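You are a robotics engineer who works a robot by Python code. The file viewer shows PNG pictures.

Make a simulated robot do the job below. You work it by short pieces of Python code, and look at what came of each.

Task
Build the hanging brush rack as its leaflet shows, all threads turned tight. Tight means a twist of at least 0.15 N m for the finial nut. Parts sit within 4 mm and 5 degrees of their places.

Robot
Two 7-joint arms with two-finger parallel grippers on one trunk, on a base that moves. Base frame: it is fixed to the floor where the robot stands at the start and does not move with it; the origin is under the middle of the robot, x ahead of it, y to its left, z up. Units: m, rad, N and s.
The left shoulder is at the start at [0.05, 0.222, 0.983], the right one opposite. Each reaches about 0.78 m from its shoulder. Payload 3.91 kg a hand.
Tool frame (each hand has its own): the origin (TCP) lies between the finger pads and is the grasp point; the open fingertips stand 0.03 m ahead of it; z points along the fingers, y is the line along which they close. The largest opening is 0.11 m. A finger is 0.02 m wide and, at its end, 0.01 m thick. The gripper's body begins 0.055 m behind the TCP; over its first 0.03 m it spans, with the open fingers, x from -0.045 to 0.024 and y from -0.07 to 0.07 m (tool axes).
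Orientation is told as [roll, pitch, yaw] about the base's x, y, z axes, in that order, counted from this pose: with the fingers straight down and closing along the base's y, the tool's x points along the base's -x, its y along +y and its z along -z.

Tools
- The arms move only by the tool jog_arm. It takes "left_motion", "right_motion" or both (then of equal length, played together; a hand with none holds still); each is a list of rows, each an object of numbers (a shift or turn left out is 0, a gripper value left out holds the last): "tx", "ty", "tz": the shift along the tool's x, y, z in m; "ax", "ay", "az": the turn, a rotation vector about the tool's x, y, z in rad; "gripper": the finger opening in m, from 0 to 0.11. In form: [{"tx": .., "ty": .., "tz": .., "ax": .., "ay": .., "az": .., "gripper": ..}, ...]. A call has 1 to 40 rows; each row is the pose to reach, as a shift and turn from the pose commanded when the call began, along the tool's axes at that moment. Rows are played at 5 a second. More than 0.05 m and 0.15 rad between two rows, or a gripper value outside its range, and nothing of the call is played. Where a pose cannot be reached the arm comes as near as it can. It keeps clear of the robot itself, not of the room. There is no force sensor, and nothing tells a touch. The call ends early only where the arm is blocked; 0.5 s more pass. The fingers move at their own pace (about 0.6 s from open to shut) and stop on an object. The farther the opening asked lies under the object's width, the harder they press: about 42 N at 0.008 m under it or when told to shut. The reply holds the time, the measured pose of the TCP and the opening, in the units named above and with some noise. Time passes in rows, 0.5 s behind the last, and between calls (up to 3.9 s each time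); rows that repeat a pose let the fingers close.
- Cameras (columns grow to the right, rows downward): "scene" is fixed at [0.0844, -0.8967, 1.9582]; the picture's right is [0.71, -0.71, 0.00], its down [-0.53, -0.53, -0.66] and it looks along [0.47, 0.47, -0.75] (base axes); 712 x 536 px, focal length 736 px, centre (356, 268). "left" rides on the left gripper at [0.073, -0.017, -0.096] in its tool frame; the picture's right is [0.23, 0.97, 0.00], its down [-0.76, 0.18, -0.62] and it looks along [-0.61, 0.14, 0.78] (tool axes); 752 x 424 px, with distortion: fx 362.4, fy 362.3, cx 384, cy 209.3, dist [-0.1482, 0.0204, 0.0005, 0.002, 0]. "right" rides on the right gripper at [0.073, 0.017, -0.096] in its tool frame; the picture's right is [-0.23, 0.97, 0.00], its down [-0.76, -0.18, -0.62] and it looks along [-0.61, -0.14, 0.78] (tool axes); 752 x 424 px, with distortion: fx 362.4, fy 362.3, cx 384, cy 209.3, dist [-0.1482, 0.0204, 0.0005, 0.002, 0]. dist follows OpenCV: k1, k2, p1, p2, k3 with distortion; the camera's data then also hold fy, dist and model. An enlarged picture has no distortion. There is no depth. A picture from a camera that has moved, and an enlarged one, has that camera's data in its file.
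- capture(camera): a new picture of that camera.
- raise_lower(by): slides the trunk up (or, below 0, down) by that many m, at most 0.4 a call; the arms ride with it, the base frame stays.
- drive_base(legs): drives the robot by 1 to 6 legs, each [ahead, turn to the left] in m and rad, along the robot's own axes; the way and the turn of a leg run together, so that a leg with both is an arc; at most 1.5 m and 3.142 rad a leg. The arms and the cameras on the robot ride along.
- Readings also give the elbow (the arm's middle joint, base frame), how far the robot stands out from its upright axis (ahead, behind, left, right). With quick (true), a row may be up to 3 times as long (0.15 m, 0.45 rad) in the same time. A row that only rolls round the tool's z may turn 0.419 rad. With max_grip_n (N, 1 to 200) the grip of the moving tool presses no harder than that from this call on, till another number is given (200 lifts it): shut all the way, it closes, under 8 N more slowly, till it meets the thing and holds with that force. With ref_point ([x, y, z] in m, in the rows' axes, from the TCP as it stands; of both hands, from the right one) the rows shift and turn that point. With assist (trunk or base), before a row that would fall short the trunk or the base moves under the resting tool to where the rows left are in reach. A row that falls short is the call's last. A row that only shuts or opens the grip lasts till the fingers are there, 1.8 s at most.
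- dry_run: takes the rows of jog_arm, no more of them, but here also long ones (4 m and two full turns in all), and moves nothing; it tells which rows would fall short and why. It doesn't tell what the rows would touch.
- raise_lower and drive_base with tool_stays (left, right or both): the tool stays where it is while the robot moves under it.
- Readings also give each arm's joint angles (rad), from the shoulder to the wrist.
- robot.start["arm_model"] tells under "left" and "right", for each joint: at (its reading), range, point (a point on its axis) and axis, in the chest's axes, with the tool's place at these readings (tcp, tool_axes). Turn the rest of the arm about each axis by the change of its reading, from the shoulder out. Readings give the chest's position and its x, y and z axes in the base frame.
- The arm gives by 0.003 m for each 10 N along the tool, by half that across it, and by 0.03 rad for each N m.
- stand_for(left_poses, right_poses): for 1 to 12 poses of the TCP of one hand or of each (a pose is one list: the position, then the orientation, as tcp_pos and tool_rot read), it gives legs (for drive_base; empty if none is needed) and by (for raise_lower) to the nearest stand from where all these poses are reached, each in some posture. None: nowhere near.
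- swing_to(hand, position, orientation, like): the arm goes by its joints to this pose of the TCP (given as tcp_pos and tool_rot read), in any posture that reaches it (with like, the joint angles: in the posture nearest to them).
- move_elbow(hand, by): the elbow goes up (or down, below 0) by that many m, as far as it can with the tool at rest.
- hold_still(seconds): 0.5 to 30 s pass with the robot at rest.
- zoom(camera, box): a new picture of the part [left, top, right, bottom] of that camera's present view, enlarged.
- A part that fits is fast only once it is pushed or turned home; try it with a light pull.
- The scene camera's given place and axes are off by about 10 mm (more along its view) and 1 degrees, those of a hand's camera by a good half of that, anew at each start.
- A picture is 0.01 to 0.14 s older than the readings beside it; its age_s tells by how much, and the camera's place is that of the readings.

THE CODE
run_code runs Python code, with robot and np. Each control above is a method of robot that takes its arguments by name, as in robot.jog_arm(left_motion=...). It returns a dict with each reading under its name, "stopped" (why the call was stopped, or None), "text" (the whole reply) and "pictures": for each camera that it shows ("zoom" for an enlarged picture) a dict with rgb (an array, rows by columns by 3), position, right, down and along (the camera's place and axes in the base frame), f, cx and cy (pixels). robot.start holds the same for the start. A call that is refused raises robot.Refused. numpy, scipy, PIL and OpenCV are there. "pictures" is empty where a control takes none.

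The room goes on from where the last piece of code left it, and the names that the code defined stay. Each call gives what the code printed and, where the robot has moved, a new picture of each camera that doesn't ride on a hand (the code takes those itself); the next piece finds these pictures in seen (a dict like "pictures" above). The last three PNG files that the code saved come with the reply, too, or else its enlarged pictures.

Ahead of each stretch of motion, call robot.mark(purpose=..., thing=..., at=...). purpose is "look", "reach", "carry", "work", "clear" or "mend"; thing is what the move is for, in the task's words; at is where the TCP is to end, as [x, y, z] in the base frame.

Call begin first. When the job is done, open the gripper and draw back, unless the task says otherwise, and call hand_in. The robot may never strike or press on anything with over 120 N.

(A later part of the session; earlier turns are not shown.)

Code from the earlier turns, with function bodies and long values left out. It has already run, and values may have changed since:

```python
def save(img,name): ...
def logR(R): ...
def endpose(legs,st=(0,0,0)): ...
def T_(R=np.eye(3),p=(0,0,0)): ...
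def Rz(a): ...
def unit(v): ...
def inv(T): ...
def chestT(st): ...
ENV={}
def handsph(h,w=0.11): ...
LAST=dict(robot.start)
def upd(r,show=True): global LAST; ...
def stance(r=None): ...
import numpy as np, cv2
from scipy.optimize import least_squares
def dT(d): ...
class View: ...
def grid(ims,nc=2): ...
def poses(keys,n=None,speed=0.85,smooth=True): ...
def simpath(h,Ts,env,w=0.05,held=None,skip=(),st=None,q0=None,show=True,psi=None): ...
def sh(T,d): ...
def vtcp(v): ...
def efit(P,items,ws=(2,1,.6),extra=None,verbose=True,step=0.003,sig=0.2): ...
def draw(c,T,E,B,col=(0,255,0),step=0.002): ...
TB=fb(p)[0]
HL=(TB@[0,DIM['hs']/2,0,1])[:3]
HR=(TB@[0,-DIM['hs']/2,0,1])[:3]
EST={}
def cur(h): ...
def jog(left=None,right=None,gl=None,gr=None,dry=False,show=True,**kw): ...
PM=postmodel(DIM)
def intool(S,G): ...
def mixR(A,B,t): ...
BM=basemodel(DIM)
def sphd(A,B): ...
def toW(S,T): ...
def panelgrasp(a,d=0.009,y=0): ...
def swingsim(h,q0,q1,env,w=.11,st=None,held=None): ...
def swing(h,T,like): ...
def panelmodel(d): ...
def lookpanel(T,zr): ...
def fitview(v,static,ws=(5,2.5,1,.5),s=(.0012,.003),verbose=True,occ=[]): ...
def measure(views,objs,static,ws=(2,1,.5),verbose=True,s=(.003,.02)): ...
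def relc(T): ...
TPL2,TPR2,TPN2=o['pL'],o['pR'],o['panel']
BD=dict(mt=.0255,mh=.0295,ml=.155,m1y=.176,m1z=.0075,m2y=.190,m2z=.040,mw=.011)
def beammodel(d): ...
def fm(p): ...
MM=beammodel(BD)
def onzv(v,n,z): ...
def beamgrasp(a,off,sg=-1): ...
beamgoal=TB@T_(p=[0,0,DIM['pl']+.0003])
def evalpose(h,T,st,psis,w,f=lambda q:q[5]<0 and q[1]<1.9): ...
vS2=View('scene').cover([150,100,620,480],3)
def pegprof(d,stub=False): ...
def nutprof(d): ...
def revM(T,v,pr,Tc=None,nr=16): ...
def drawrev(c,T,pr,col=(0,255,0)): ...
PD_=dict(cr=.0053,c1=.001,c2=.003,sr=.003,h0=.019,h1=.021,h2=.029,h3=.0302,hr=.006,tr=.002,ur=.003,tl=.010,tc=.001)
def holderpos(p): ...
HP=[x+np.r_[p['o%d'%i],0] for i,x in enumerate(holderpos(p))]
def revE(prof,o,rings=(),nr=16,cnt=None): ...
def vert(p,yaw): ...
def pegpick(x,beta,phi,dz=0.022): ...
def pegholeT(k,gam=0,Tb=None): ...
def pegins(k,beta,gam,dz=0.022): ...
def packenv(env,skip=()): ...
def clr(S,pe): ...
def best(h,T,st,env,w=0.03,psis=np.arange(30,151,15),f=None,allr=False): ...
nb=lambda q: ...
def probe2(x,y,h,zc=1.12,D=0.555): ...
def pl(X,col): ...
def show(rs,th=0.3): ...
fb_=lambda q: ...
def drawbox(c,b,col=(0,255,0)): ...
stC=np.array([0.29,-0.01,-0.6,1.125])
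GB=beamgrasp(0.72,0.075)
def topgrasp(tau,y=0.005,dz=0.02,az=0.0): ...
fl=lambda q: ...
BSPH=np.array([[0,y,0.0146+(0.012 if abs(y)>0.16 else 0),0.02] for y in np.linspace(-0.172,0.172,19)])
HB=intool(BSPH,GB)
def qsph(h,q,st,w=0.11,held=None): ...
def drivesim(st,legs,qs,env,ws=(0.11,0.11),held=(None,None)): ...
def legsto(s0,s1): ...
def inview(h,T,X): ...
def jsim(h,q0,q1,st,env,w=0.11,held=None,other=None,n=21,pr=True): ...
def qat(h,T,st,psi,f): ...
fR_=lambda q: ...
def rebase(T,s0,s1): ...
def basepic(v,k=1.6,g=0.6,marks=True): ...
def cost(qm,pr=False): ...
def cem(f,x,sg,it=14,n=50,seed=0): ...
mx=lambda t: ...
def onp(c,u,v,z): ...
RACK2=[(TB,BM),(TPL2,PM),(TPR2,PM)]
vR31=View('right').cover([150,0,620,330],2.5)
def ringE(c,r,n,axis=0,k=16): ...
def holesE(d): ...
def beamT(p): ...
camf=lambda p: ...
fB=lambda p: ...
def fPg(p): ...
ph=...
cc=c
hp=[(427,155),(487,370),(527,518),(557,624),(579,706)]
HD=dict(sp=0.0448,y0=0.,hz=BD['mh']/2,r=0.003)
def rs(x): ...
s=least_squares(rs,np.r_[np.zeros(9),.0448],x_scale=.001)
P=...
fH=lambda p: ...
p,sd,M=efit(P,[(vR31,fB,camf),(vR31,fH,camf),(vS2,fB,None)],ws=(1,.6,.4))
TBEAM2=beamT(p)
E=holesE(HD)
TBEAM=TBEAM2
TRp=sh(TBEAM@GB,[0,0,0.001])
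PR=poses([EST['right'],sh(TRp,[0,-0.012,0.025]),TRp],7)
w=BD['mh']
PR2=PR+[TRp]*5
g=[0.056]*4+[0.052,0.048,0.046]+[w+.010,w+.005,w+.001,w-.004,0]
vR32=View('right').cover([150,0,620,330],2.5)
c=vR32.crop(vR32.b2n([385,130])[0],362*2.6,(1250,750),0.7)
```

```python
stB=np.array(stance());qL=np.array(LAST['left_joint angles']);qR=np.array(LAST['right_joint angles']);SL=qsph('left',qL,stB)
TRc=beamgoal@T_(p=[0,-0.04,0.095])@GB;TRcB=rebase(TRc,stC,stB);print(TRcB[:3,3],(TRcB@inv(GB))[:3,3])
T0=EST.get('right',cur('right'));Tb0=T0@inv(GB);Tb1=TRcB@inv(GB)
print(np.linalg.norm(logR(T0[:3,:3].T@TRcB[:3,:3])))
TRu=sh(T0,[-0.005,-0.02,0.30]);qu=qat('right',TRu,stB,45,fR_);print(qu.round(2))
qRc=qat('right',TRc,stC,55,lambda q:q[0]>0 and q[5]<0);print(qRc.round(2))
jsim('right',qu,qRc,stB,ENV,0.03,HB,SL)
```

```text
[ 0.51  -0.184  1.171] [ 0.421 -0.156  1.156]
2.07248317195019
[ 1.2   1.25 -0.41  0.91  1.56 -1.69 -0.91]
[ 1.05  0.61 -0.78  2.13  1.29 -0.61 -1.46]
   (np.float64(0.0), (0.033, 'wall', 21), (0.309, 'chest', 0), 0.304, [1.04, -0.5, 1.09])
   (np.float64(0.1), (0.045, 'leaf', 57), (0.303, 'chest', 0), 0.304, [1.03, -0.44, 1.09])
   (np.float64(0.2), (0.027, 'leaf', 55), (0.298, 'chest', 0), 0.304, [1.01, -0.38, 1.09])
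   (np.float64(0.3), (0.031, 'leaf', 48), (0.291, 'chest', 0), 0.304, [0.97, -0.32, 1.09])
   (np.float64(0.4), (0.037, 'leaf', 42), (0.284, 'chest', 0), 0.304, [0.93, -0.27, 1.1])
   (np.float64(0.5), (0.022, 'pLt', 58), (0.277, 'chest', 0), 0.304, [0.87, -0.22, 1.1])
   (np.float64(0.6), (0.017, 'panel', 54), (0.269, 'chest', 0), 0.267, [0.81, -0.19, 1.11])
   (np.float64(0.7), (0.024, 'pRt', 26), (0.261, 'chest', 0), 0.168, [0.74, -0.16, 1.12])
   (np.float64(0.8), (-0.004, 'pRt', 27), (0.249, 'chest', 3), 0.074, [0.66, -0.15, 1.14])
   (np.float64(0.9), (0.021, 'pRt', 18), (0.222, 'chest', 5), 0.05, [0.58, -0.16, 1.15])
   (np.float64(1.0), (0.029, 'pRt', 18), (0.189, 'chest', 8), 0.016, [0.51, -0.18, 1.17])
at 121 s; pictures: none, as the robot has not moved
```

```python
def mixT(A,B,t): return T_(mixR(A[:3,:3],B[:3,:3],t),A[:3,3]*(1-t)+B[:3,3]*t)
Rk=mixR(T0[:3,:3],TRcB[:3,:3],0.6)
TRk=T_(Rk,(chestT(stB)@[0.43,-0.22,0.10,1])[:3]);print(TRk[:3,3])
keys=[T0,sh(T0,[0,-0.012,0.16]),T_(mixR(T0[:3,:3],Rk,0.08),T0[:3,3]+[-0.025,-0.01,0.33]),T_(mixR(T0[:3,:3],Rk,0.5),[0.89,-0.42,1.215]),TRk]
PR=poses(keys,speed=0.75);print(len(PR));simpath('right',PR,ENV,0.03,held=HB,skip=('table',))
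print('to left',min(sphd(toW(np.vstack([HB,handsph('right',.03)]),T),SL) for T in PR))
print(jog(right=PR,dry=True))
qk=qat('right',TRk,stB,45,fR_);print(qk)
d=stC[:2]-stB[:2];a=np.arctan2(-d[1],-d[0]);lBC=[[0,float(a-stB[2])],[-float(np.linalg.norm(d)),0],[0,float(stC[2]-a)]]
drivesim(stB,lBC,(qL,qk),ENV,ws=(0.11,0.03),held=(None,HB))
```

```text
[ 0.714 -0.316  1.222]
24
  right 0 [ 1.043 -0.48   0.799] [ 0.56  0.9   0.07  0.66  1.38 -1.31 -1.36] psi41 m0.70 (0.029, 'wall', 21) (0.0366, 'prop', 17)
  right 3 [ 1.043 -0.487  0.862] [ 0.51  0.99  0.09  0.85  1.42 -1.39 -1.2 ] psi44 m0.62 (0.0286, 'wall', 21) (0.0545, 'wall', 0)
  right 5 [ 1.043 -0.491  0.932] [ 0.57  1.06  0.11  0.95  1.42 -1.51 -1.08] psi43 m0.50 (0.0283, 'wall', 21) (0.0543, 'wall', 0)
  right 6 [ 1.043 -0.491  0.969] [ 0.65  1.1   0.08  0.97  1.42 -1.57 -1.03] psi41 m0.44 (0.0286, 'wall', 21) (0.0545, 'wall', 0)
  right 9 [ 1.029 -0.49   1.079] [ 0.95  1.15 -0.02  1.02  1.4  -1.75 -0.92] psi34 m0.26 (0.0422, 'wall', 21) (0.0647, 'leaf', 17)
  right 11 [ 1.003 -0.484  1.147] [ 1.1   1.15 -0.03  1.11  1.42 -1.84 -0.86] psi28 m0.17 (0.0687, 'wall', 21) (0.0856, 'wall', 0)
  right 12 [ 0.979 -0.471  1.172] [ 1.07  1.15  0.03  1.23  1.47 -1.83 -0.83] psi26 m0.18 (0.0934, 'wall', 21) (0.1046, 'wall', 0)
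  right 15 [ 0.896 -0.423  1.214] [ 0.94  1.05  0.21  1.59  1.56 -1.75 -0.78] psi22 m0.26 (0.1107, 'leaf', 1) (0.1368, 'leaf', 0)
  right 18 [ 0.804 -0.37   1.22 ] [ 0.83  0.89  0.27  1.93  1.56 -1.59 -0.8 ] psi20 m0.42 (0.0832, 'leaf', 1) (0.1411, 'pRt', 11)
  right 21 [ 0.734 -0.328  1.222] [ 0.84  0.74  0.18  2.11  1.48 -1.49 -0.85] psi20 m0.41 (0.0629, 'leaf', 1) (0.1148, 'pRt', 7)
  right 23 [ 0.714 -0.316  1.222] [ 0.85  0.69  0.15  2.14  1.45 -1.46 -0.88] psi20 m0.37 (0.0592, 'leaf', 1) (0.1082, 'pRt', 6)
to left 0.15363916731085203
every row is in reach
[ 0.818  1.067 -0.051  2.144  1.645 -1.077 -0.867]
[ 0.    -2.538] [ 0.287 -0.543 -1.576  1.122] {'left': (0.078, 'pRt', 6, np.float64(0.59)), 'right': (0.108, 'pRt', 46, np.float64(0.0))}
[-0.533  0.   ] [ 0.29  -0.01  -1.576  1.122] {'left': (0.038, 'pRt', 4, np.float64(0.79)), 'right': (0.39, 'block', 0, np.float64(1.0))}
[0.    0.976] [ 0.29  -0.01  -0.6    1.122] {'left': (0.041, 'pLt', 4, np.float64(0.44)), 'right': (0.16, 'pRt', 54, np.float64(1.0))}
at 121 s; pictures: scene
```

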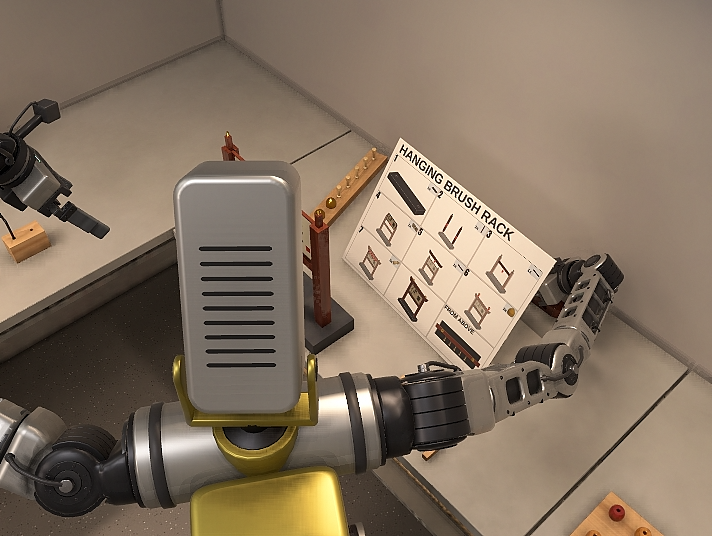

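```python
robot.mark(purpose='carry',thing='top beam',at=(beamgoal@GB)[:3,3].round(3).tolist())
T1=sh(T0,[0,-0.005,0.06])
r=jog(right=poses([T0,T1],4))
vR33=View('right').cover([150,0,620,330],2.5)
cc=[v.crop(v.b2n([385,130])[0],362*1.7,(800,520),0.7).im for v in(vR32,vR33)];save(grid(cc,2),'s0.png')
```

```text
t 123.4 stopped None base [0.292, -0.5421, 0.962] chest [0.2877, -0.5426, 1.1221] out [0.514, 0.293, 0.523, 0.71]
  left [0.342, -0.0756, 1.2336] [0.0, 0.496, 3.04] w 0.11 q [2.372, 0.981, -1.688, 1.63, -0.913, 1.602, -0.267] psi 85
  right [1.045, -0.4836, 0.8517] [0.002, -0.718, 1.506] w 0.0299 q [0.515, 0.969, 0.101, 0.826, 1.4, -1.386, -1.227] psi 43
   err right [1.7 0.8 1.3] [-3.  2.  2.]
at 123 s; pictures: scene, s0.png
```

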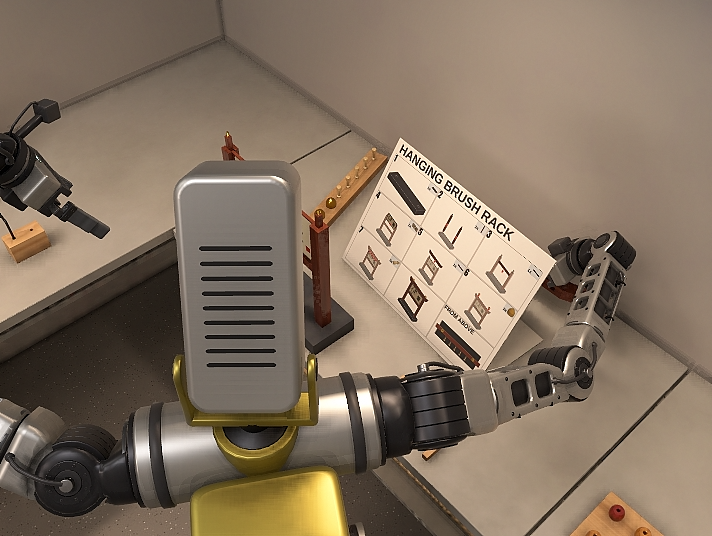

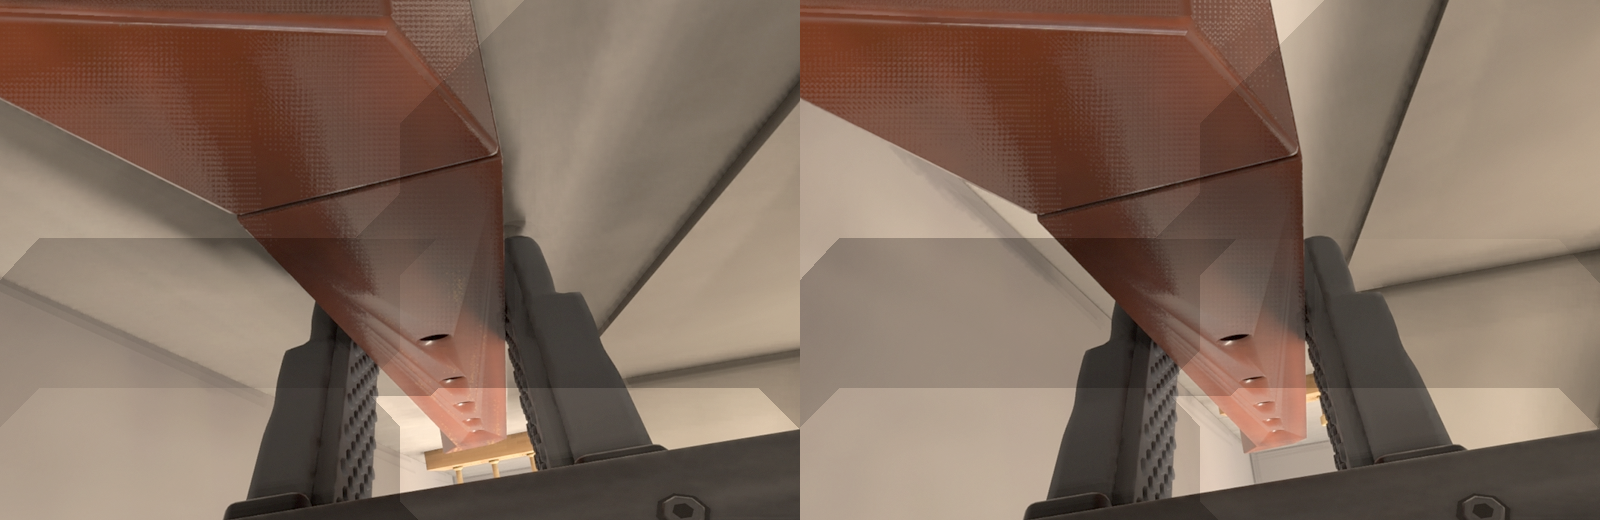

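```python
keys=[T1,sh(T0,[0,-0.012,0.17]),T_(mixR(T0[:3,:3],Rk,0.08),T0[:3,3]+[-0.025,-0.01,0.33]),T_(mixR(T0[:3,:3],Rk,0.5),[0.89,-0.42,1.21]),TRk]
PR=poses(keys,speed=0.8);print(len(PR),jog(right=PR,dry=True))
r=jog(right=PR)
stB=np.array(stance());qL=np.array(LAST['left_joint angles']);qR=np.array(LAST['right_joint angles'])
b0=np.array(LAST['robot x, y, heading']);print(b0,stB)
d=stC[:2]-stB[:2];a=np.arctan2(-d[1],-d[0]);lBC=[[0,float(a-stB[2])],[-float(np.linalg.norm(d)),0],[0,float(stC[2]-a)]]
drivesim(stB,lBC,(qL,qR),ENV,ws=(0.11,0.03),held=(None,HB))
```

```text
21 every row is in reach
t 128.1 stopped None base [0.292, -0.5421, 0.962] chest [0.2894, -0.5413, 1.1246] out [0.481, 0.293, 0.523, 0.519]
  left [0.342, -0.0757, 1.2337] [0.0, 0.496, 3.04] w 0.11 q [2.37, 0.983, -1.688, 1.635, -0.913, 1.599, -0.267] psi 85
  right [0.7125, -0.3154, 1.2215] [-1.325, -0.629, -3.092] w 0.0299 q [0.803, 0.848, 0.087, 2.159, 1.527, -1.297, -0.866] psi 30
   err right [-1.3  0.4 -0.6] [ 6. -3.  2.]
[ 0.292 -0.542  0.962] [ 0.289 -0.541  0.962  1.125]
[ 0.    -2.534] [ 0.289 -0.541 -1.572  1.125] {'left': (0.079, 'pRt', 6, np.float64(0.59)), 'right': (0.075, 'leaf', 1, np.float64(0.0))}
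[-0.531  0.   ] [ 0.29  -0.01  -1.572  1.125] {'left': (0.04, 'pRt', 4, np.float64(0.77)), 'right': (0.392, 'block', 0, np.float64(1.0))}
[0.    0.972] [ 0.29  -0.01  -0.6    1.125] {'left': (0.043, 'pLt', 4, np.float64(0.44)), 'right': (0.16, 'pRt', 54, np.float64(1.0))}
at 128 s; pictures: scene
```

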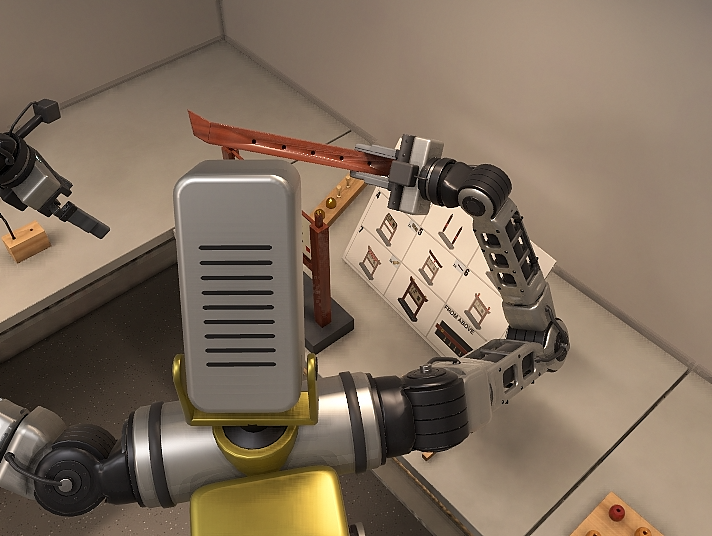

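```python
EST.clear();r=upd(robot.drive_base(legs=[[0,lBC[0][1]*1.013]]))
st=np.array(stance());b0=np.array(LAST['robot x, y, heading'])
s=least_squares(lambda x:endpose([x],np.r_[st[:2],b0[2]])[:2]-stC[:2],[-0.53,0.01]);L1=s.x.tolist();h1=b0[2]+L1[1]
legs=[L1,[0,float((stC[2]-h1)*1.013)]];print(legs)
drivesim(st,legs,(qL,qR),ENV,ws=(0.11,0.03),held=(None,HB))
```

```text
t 134.6 stopped None base [0.2918, -0.5408, -1.607] chest [0.2893, -0.5414, 1.1246] out [0.482, 0.293, 0.523, 0.52]
  left [0.4937, -0.9627, 1.2335] [-0.002, 0.495, 0.465] w 0.11 q [2.37, 0.981, -1.686, 1.632, -0.913, 1.6, -0.267] psi 85
  right [0.0523, -0.9602, 1.2233] [-1.321, -0.626, 0.612] w 0.0299 q [0.803, 0.852, 0.086, 2.161, 1.525, -1.297, -0.864] psi 31
[[-0.5315082654917407, 0.06977270864847979], [0, 0.9494112461390898]]
[-0.532  0.07 ] [ 0.29  -0.01  -1.537  1.125] {'left': (0.038, 'pRt', 4, np.float64(0.77)), 'right': (0.398, 'block', 0, np.float64(1.0))}
[0.    0.949] [ 0.29  -0.01  -0.588  1.125] {'left': (0.043, 'pLt', 4, np.float64(0.41)), 'right': (0.158, 'pRt', 54, np.float64(1.0))}
at 135 s; pictures: scene
```

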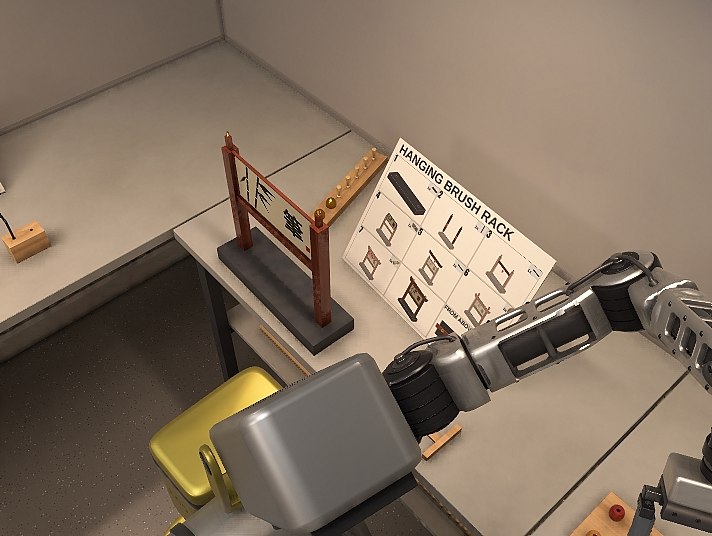

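```python
v=View('scene').cover([370,230,712,470],2)
S=qsph('left',np.array(LAST['left_joint angles']),st)
c=v.at(S[4,:3],0.55,(1000,700),0.7)
for s_ in S[:16]:
    u=c.px(s_[:3])[0];dep=(s_[:3]-v.T()[:3,3])@v.T()[:3,2];cv2.circle(c.im,(int(u[0]),int(u[1])),int(s_[3]/dep*c.f),(0,255,0),1)
save(c.im,'s0.png');print(S[:7].round(3))
```

```text
[[ 0.51  -0.599  1.125  0.07 ]
 [ 0.741 -0.736  1.253  0.065]
 [ 0.556 -0.627  1.15   0.052]
 [ 0.591 -0.647  1.17   0.052]
 [ 0.625 -0.668  1.189  0.052]
 [ 0.66  -0.688  1.208  0.052]
 [ 0.695 -0.709  1.228  0.052]]
at 135 s; pictures: s0.png
```

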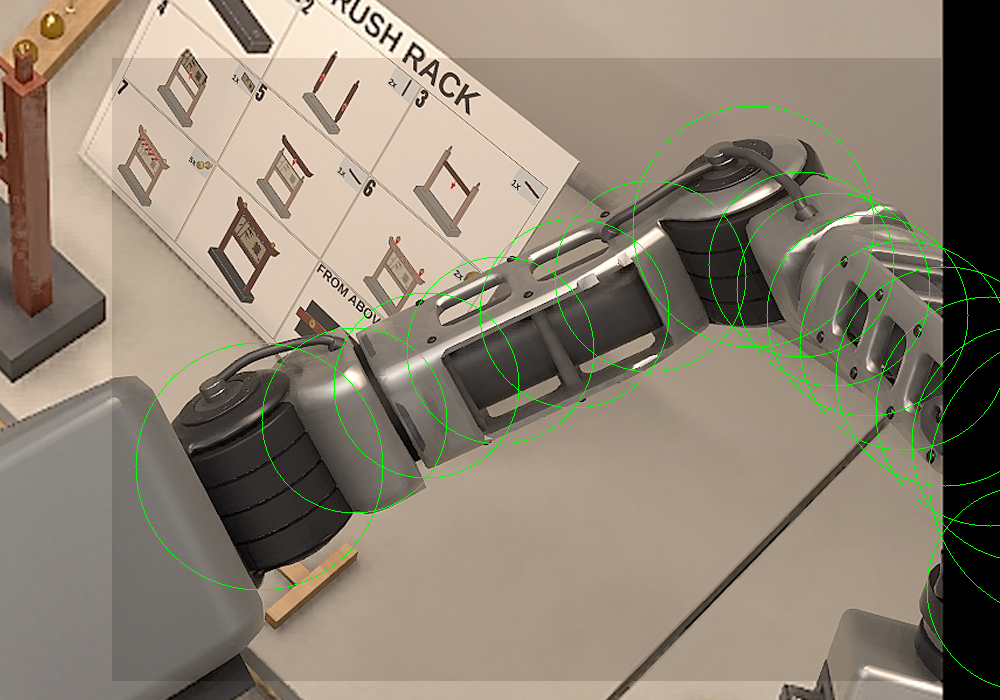

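```python
legs=[L1,[0,float(stC[2]-h1)]]
EST.clear();r=upd(robot.drive_base(legs=legs))
stC1=np.array(stance());print(stC1)
vL34=View('left');vR34=View('right')
save(np.vstack([basepic(vL34,1.3,marks=False),basepic(vR34,1.3,marks=False)]),'s0.png')
```

```text
t 140.2 stopped None base [0.2906, 0.0024, -0.612] chest [0.2927, 0.001, 1.125] out [0.482, 0.293, 0.523, 0.52]
  left [0.758, -0.0538, 1.2335] [0.0, 0.499, 1.464] w 0.11 q [2.368, 0.983, -1.686, 1.632, -0.915, 1.6, -0.269] psi 85
  right [0.517, -0.4223, 1.2216] [-1.321, -0.629, 1.614] w 0.0299 q [0.805, 0.85, 0.084, 2.161, 1.524, -1.297, -0.864] psi 31
[ 0.293  0.001 -0.612  1.125]
at 140 s; pictures: scene, s0.png
```

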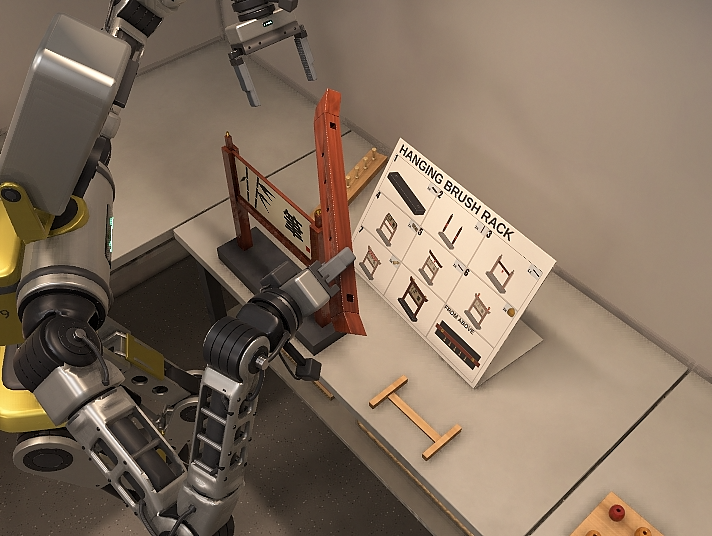

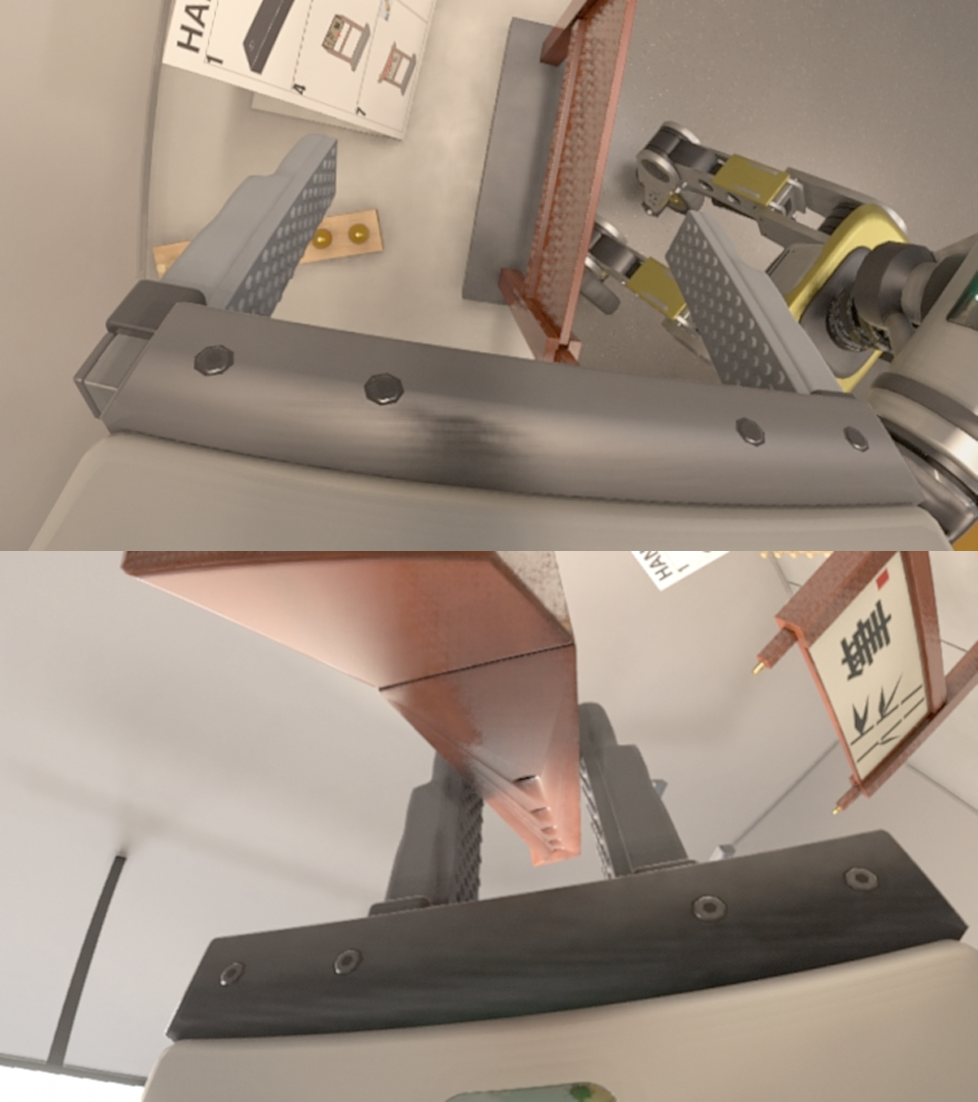

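```python
Tb=cur('right')@inv(GB)
ends=lambda T:(T@np.array([[0,-.19,0,1],[0,.19,0.04,1],[0,.16,0,1],[0,-.19,0.04,1]]).T).T[:,:3]
vS34=View('scene').around(ends(Tb),6,14).around(np.array([[*HL[:2],1.11],[*HL[:2],1.0]]),6).around(np.array([[*HR[:2],1.11],[*HR[:2],1.0]]),6)
vR34.cover([60,0,480,260],2.5).around((Tb@np.array([[-.013,-.1,0.015,1],[-.013,.19,0.015,1]]).T).T[:,:3],6).around(np.array([[*HR[:2],1.11],[*HR[:2],0.98],[*HL[:2],1.11],[*HL[:2],0.9]]),4)
fitview(vR34,RACK2)
MMH=(np.vstack([np.array(MM[0]),holesE(HD)]),MM[1])
c=vS34.at(Tb[:3,3],0.33,(700,1100),0.8);draw(c,vtcp(vR34)@inv(GB),*MMH)
c2=vR34.crop(vR34.b2n([385,130])[0],362*3,(900,1100),0.8);draw(c2,vtcp(vR34)@inv(GB),*MMH)
save(np.hstack([c.im,c2.im]),'s0.png')
```

```text
fit [('right', 6, 6, 0.03), ('right', 129, 181, 0.16), ('right', 80, 81, 0.2)]
 view right [ 0.29  1.14  1.52 -1.32 -0.08 -3.37]
at 140 s; pictures: s0.png
```

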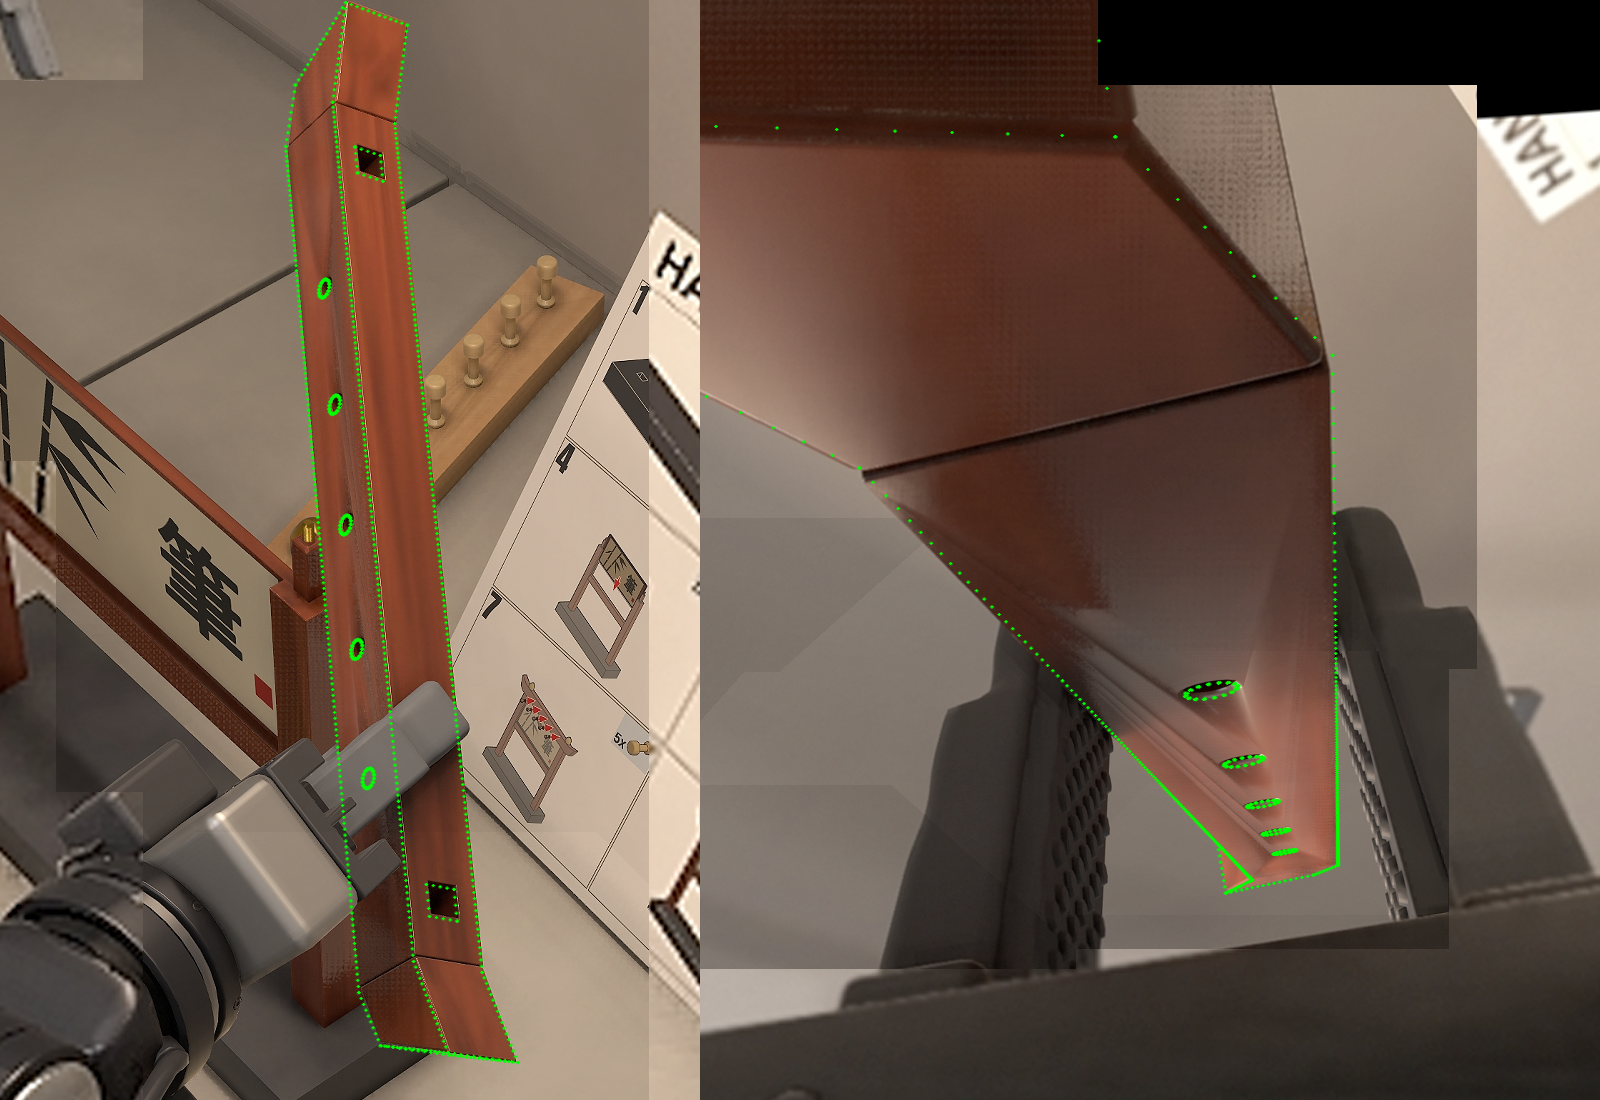

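```python
def joint(views,objs,static=(),ws=(1.5,.8,.4),vs_=(.0015,.003),verbose=True,extra=None,Pex=None,commit=True,occ=()):
    "objs: name->(T,model,(sig_t,sig_r)); model (E,B) or ('rev',prof). Local perturbation T@dT."
    P={n:(np.zeros(6),np.r_[np.ones(3)*o[2][0],np.ones(3)*o[2][1]]) for n,o in objs.items()};P.update(Pex or {});items=[]
    for j,v in enumerate(views):
        camf=None
        if v.cam!='scene' and vs_:
            P['v%d'%j]=(np.zeros(6),np.r_[[vs_[0]]*3,[vs_[1]]*3]);camf=lambda p,v=v,j=j:v.T(d=v.d+p['v%d'%j])
        allo=[(n,o[0],o[1]) for n,o in objs.items()]+[(None,T,m) for T,m in static]
        for n,T,m in allo:
            oc=list(occ)+[(T2,b) for n2,T2,m2 in allo if m2 is not m or T2 is not T for b in ([] if isinstance(m2[0],str) else m2[1])]
            def fn(p,n=n,T=T,m=m,v=v,camf=camf):
                Tt=T@dT(p[n]) if n else T
                if isinstance(m[0],str):return revM(Tt,v,m[1](p) if callable(m[1]) else m[1],camf(p) if camf else None,12)
                return Tt,m[0],m[1]
            items.append((v,fn,camf,oc))
    p,sd,M=efit(P,items,ws=ws,verbose=False,extra=extra)
    if verbose:
        k=len(objs)+len(static)
        for j,v in enumerate(views):print(' ',v.cam,[(len(m['ei']) if m else 0) for m in M[j*k:(j+1)*k]],(p['v%d'%j]*1e3).round(1) if 'v%d'%j in p else '')
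        for n in objs:print(' ',n,(p[n]*1e3).round(2),'sd',(sd[n]*1e3).round(2))
    if commit:
        for j,v in enumerate(views):
            if 'v%d'%j in p:v.d=v.d+p['v%d'%j]
    joint.p=p;joint.sd=sd;joint.M=M
    return {n:o[0]@dT(p[n]) for n,o in objs.items()}
print(np.round(inv(TB)@TPL2,4));print(np.round(PM[1],4))
o=joint([vR34,vS34],{'b':(vtcp(vR34)@inv(GB),MMH,(.002,.01)),'pl':(TPL2,PM,(.0003,.006)),'pr':(TPR2,PM,(.0003,.006))},[(TB,BM)])
GB1=inv(o['b'])@vtcp(vR34);print('in hand',(inv(GB)@GB1)[:3,3]*1e3,logR(GB[:3,:3].T@GB1[:3,:3])*1e3)
c=vS34.at((o['b']@[0,.135,0,1])[:3],0.1,(700,700),0.8);draw(c,o['b'],*MMH);c2=vS34.at((o['b']@[0,-.135,0,1])[:3],0.1,(700,700),0.8);draw(c2,o['b'],*MMH);save(grid([c,c2]),'s0.png')
```

```text
[[-0.006  1.    -0.001 -0.   ]
 [-1.    -0.006  0.001  0.135]
 [ 0.001  0.001  1.     0.001]
 [ 0.     0.     0.     1.   ]]
[[[-0.012 -0.012  0.   ]
  [ 0.012  0.012  0.27 ]]

 [[-0.008 -0.008 -0.024]
  [ 0.008  0.008  0.   ]]

 [[-0.005 -0.005  0.27 ]
  [ 0.005  0.005  0.298]]]
  right [320, 128, 80, 6] [-0.3 -0.1 -0.7 -0.1 -0.6  0.7]
  scene [381, 103, 71, 53] 
  b [ 0.75  0.58  0.37  1.03 -3.69  0.33] sd [0.24 0.22 0.3  0.68 3.69 0.58]
  pl [-0.04 -0.07  0.26  0.14 -0.07 -3.37] sd [0.28 0.19 0.23 0.93 1.63 3.84]
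  pr [ 0.09 -0.12 -0.1  -0.4   0.2   0.37] sd [0.19 0.17 0.22 0.92 1.17 4.81]
in hand [ 0.463 -0.079 -1.39 ] [-3.414  0.212  2.556]
at 140 s; pictures: s0.png
```

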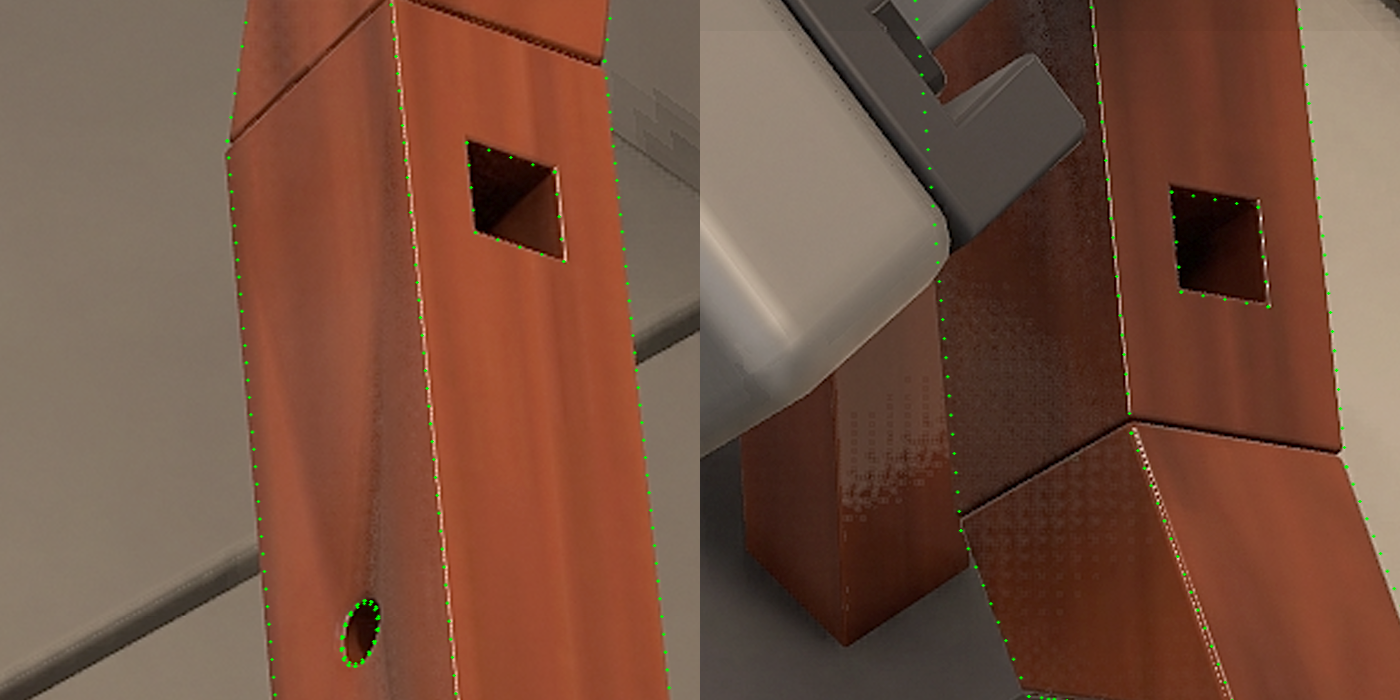

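```python
TPL3,TPR3=o['pl'],o['pr'];TBcur=o['b']
def tops(TL,TR,z=0.298): return [((inv(beamgoal)@T@[0,0,z,1])[:3]*1e3).round(2) for T in(TL,TR)]
print(tops(TPL3,TPR3),tops(TPL3,TPR3,0.27))
HS=0.1349
def beamat(L,R):
    "beam pose with its mortise mouths at L and R (mm, in the goal frame, offsets from their nominal places); y is the mean"
    a=np.array([L[0],L[1]+HS*1e3,L[2]])/1e3;b=np.array([R[0],R[1]-HS*1e3,R[2]])/1e3;y=unit(a-b);x=unit(np.cross(y,[0,0,1]))
    return beamgoal@T_(np.stack([x,y,np.cross(x,y)],1),(a+b)/2)
def mouths(T): return [((inv(beamgoal)@T@[0,s*HS,0,1])[:3]*1e3-[0,s*HS*1e3,0]).round(2) for s in(1,-1)],round(float(logR(beamgoal[:3,:3].T@T[:3,:3])[1])*1e3,1)
HB=intool(BSPH,GB1)
EST['right']=vtcp(vR34);T0=EST['right'];Th=beamat([0,-1,52],[0,-1,46])@GB1
print(ends(TBcur))
keys=[T0,T_(mixR(T0[:3,:3],Th[:3,:3],0.6),[0.585,-0.29,1.19]),sh(Th,[-0.012,-0.02,0.035]),Th]
PR=poses(keys,speed=0.7);print(len(PR));simpath('right',PR,ENV,0.03,held=HB)
SL=qsph('left',np.array(LAST['left_joint angles']),stC1);print([round(float(sphd(toW(HB,T),SL)),3) for T in PR]);print(jog(right=PR,dry=True))
```

```text
[array([ -0.28, 135.64,  28.88]), array([  -0.07, -137.31,   28.65])] [array([ -0.26, 135.6 ,   0.88]), array([  -0.08, -137.1 ,    0.65])]
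[[ 0.467 -0.495  1.17 ]
 [ 0.709 -0.24   1.32 ]
 [ 0.68  -0.239  1.279]
 [ 0.478 -0.517  1.201]]
12
  right 0 [ 0.52  -0.415  1.22 ] [ 0.79  0.83  0.08  2.18  1.51 -1.28 -0.88] psi31 m0.33 (0.2194, 'pRt', 33) (0.1515, 'pRt', 14)
  right 1 [ 0.528 -0.397  1.217] [ 0.78  0.79  0.05  2.22  1.48 -1.25 -0.91] psi31 m0.29 (0.2006, 'pRt', 33) (0.1407, 'pRt', 13)
  right 2 [ 0.541 -0.37   1.211] [ 0.78  0.75 -0.01  2.27  1.43 -1.19 -0.95] psi32 m0.25 (0.1722, 'pRt', 33) (0.1258, 'pRt', 11)
  right 3 [ 0.555 -0.343  1.205] [ 0.77  0.7  -0.08  2.3   1.38 -1.13 -1.01] psi34 m0.21 (0.1438, 'pRt', 33) (0.1112, 'pRt', 10)
  right 4 [ 0.569 -0.316  1.198] [ 0.77  0.63 -0.16  2.32  1.32 -1.09 -1.09] psi34 m0.20 (0.1162, 'pRt', 33) (0.0973, 'pRt', 9)
  right 5 [ 0.585 -0.29   1.19 ] [ 0.77  0.56 -0.24  2.31  1.26 -1.06 -1.18] psi34 m0.20 (0.0901, 'pRt', 33) (0.0827, 'pRt', 7)
  right 6 [ 0.6   -0.269  1.184] [ 0.77  0.5  -0.31  2.29  1.24 -1.01 -1.29] psi34 m0.22 (0.07, 'pRt', 33) (0.0706, 'pRt', 6)
  right 7 [ 0.614 -0.25   1.179] [ 0.78  0.45 -0.37  2.25  1.24 -0.97 -1.42] psi34 m0.26 (0.0554, 'pRt', 33) (0.06, 'pRt', 5)
  right 8 [ 0.631 -0.228  1.17 ] [ 0.78  0.39 -0.45  2.2   1.23 -0.93 -1.55] psi34 m0.31 (0.0427, 'pRt', 33) (0.0478, 'pRt', 4)
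  right 9 [ 0.646 -0.206  1.153] [ 0.76  0.34 -0.52  2.18  1.17 -0.89 -1.6 ] psi34 m0.33 (0.0314, 'pRt', 30) (0.0291, 'pRt', 3)
  right 10 [ 0.652 -0.196  1.135] [ 0.72  0.32 -0.56  2.17  1.13 -0.85 -1.62] psi34 m0.34 (0.0234, 'pRt', 30) (0.0104, 'pRt', 2)
  right 11 [ 0.654 -0.192  1.126] [ 0.7   0.32 -0.58  2.17  1.11 -0.83 -1.64] psi34 m0.34 (0.0235, 'pRt', 30) (0.0011, 'pRt', 2)
[0.143, 0.123, 0.096, 0.055, 0.016, -0.015, -0.001, 0.008, 0.021, 0.034, 0.051, 0.06]
every row is in reach
at 140 s; pictures: scene
```

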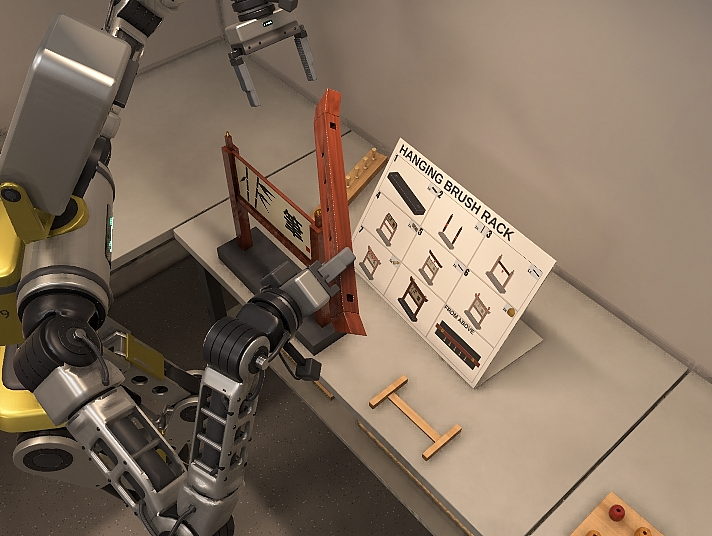

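```python
Th=beamat([0,-1,53],[0,-1,47])@GB1
keys=[T0,T_(mixR(T0[:3,:3],Th[:3,:3],0.55),[0.545,-0.375,1.19]),T_(mixR(T0[:3,:3],Th[:3,:3],0.95),[0.595,-0.29,1.165]),sh(Th,[-0.012,-0.02,0.028]),Th]
PR=poses(keys,speed=0.75);print(len(PR));simpath('right',PR,ENV,0.03,held=HB)
print([round(float(sphd(toW(HB,T),SL)),3) for T in PR]);print(jog(right=PR,dry=True))
```

```text
13
  right 0 [ 0.517 -0.423  1.22 ] [ 0.77  0.85  0.1   2.16  1.54 -1.27 -0.91] psi31 m0.35 (0.2266, 'pRt', 33) (0.1533, 'pRt', 14)
  right 1 [ 0.519 -0.419  1.215] [ 0.74  0.81  0.12  2.17  1.55 -1.26 -1.  ] psi29 m0.35 (0.2206, 'pRt', 33) (0.1455, 'pRt', 14)
  right 2 [ 0.525 -0.41   1.208] [ 0.7   0.75  0.13  2.18  1.56 -1.24 -1.13] psi28 m0.34 (0.2075, 'pRt', 33) (0.1332, 'pRt', 14)
  right 3 [ 0.533 -0.395  1.2  ] [ 0.66  0.71  0.11  2.19  1.57 -1.19 -1.26] psi28 m0.33 (0.189, 'pRt', 33) (0.1191, 'pRt', 13)
  right 4 [ 0.543 -0.378  1.191] [ 0.64  0.67  0.07  2.2   1.58 -1.16 -1.39] psi28 m0.32 (0.1677, 'pRt', 33) (0.1052, 'pRt', 12)
  right 5 [ 0.555 -0.358  1.183] [ 0.63  0.62  0.02  2.2   1.58 -1.12 -1.52] psi28 m0.31 (0.1439, 'pRt', 33) (0.0919, 'pRt', 11)
  right 6 [ 0.569 -0.334  1.176] [ 0.63  0.56 -0.05  2.2   1.57 -1.09 -1.64] psi28 m0.32 (0.1155, 'pRt', 33) (0.0785, 'pRt', 10)
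  right 7 [ 0.587 -0.303  1.168] [ 0.65  0.49 -0.15  2.2   1.52 -1.06 -1.73] psi28 m0.32 (0.0811, 'pRt', 33) (0.0627, 'pRt', 8)
  right 8 [ 0.606 -0.271  1.162] [ 0.67  0.42 -0.25  2.2   1.41 -1.03 -1.72] psi28 m0.31 (0.0505, 'pRt', 33) (0.049, 'pRt', 6)
  right 9 [ 0.626 -0.239  1.16 ] [ 0.7   0.34 -0.35  2.2   1.29 -1.01 -1.69] psi28 m0.32 (0.0335, 'pRt', 33) (0.0393, 'pRt', 4)
  right 10 [ 0.643 -0.21   1.154] [ 0.71  0.27 -0.44  2.18  1.17 -0.98 -1.65] psi28 m0.33 (0.0325, 'pRt', 31) (0.0295, 'pRt', 3)
  right 11 [ 0.651 -0.197  1.136] [ 0.67  0.25 -0.49  2.18  1.12 -0.94 -1.67] psi28 m0.34 (0.0238, 'pRt', 30) (0.0119, 'pRt', 2)
  right 12 [ 0.654 -0.192  1.127] [ 0.65  0.24 -0.51  2.17  1.1  -0.92 -1.69] psi28 m0.34 (0.0235, 'pRt', 30) (0.0021, 'pRt', 2)
[0.151, 0.146, 0.131, 0.102, 0.074, 0.05, 0.034, 0.034, 0.039, 0.034, 0.035, 0.049, 0.059]
every row is in reach
at 140 s; pictures: scene
```

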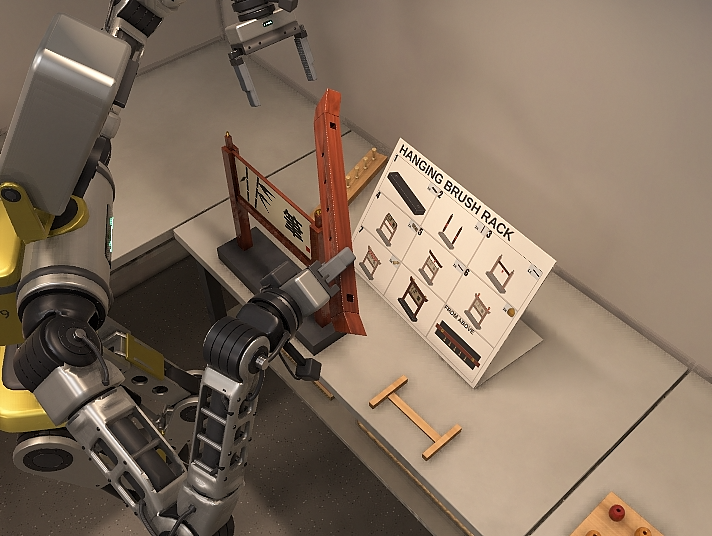

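```python
r=jog(right=PR)
def lookbeam(Tb,left=True):
    vS=View('scene').around(ends(Tb),6,14).around(np.array([[*HL[:2],1.11],[*HL[:2],0.98]]),6).around(np.array([[*HR[:2],1.11],[*HR[:2],0.98]]),6)
    vR=View('right').cover([60,0,752,270],2.5).around((Tb@np.array([[-.013,-.1,0.015,1],[-.013,.19,0.015,1]]).T).T[:,:3],6).around(np.array([[*HL[:2],1.11],[*HL[:2],0.95]]),6)
    out=[vR,vS]
    if left:out.append(View('left').cover([330,0,520,290],3.5))
    return out
V35=lookbeam(EST['right']@inv(GB1));Tb=vtcp(V35[0])@inv(GB1)
def showrack(V,objs):
    c=V[0].crop(V[0].b2n([500,120])[0],362*2.0,(1000,620),0.7);c2=V[1].at(beamgoal[:3,3],0.36,(900,900),0.8);cs=[c,c2]
    if len(V)>2:cs.append(V[2].crop(V[2].b2n([430,140])[0],362*3,(700,900),0.7))
    for cc in cs:
        for T,m in objs:draw(cc,T,*m)
    save(c.im,'s0.png');save(np.hstack([x.im for x in cs[1:]]),'s1.png')
showrack(V35,[(Tb,MMH),(TPL3,PM),(TPR3,PM)])
```

```text
t 143.2 stopped None base [0.2906, 0.0025, -0.612] chest [0.2928, 0.0012, 1.1251] out [0.482, 0.293, 0.523, 0.347]
  left [0.7582, -0.0534, 1.2333] [0.001, 0.496, 1.465] w 0.11 q [2.368, 0.983, -1.686, 1.632, -0.915, 1.6, -0.269] psi 85
  right [0.6546, -0.1906, 1.1255] [-1.58, -0.024, 2.198] w 0.0299 q [0.648, 0.241, -0.517, 2.173, 1.087, -0.92, -1.682] psi 28
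   err right [ 0.8  1.8 -1.1] [3. 4. 0.]
Traceback (most recent call last):
  File "code142", line 8, in <module>
    V35=lookbeam(EST['right']@inv(GB1));Tb=vtcp(V35[0])@inv(GB1)
                 ~~~^^^^^^^^^
KeyError: 'right'
at 143 s; pictures: scene
```

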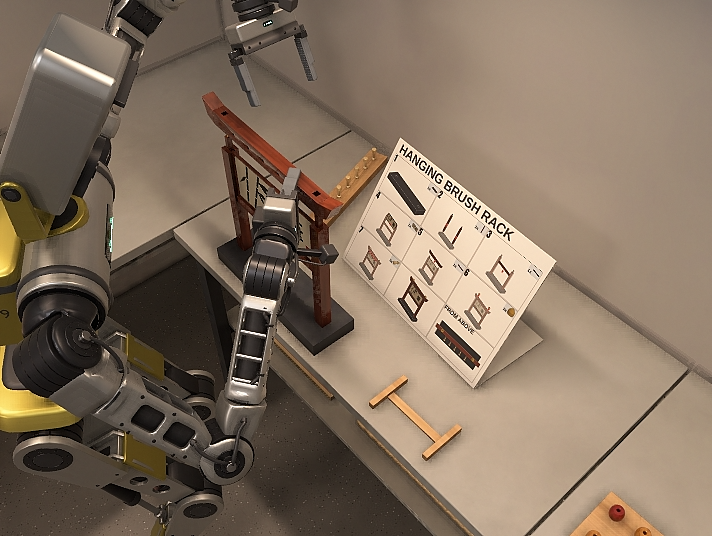

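```python
def showrack(V,objs):
    c=V[0].crop(V[0].b2n([500,120])[0],362*2.0,(1000,620),0.7);c2=V[1].at(beamgoal[:3,3],0.36,(900,900),0.8);cs=[c,c2]
    if len(V)>2:cs.append(V[2].crop(V[2].b2n([430,140])[0],362*3,(700,900),0.7))
    for cc in cs:
        for T,m in objs:draw(cc,T,*m)
    save(c.im,'s0.png');save(np.hstack([x.im for x in cs[1:]]),'s1.png')
V35=lookbeam(cur('right')@inv(GB1));Tb=vtcp(V35[0])@inv(GB1)
showrack(V35,[(Tb,MMH),(TPL3,PM),(TPR3,PM)])
```

```text
at 143 s; pictures: s0.png, s1.png
```

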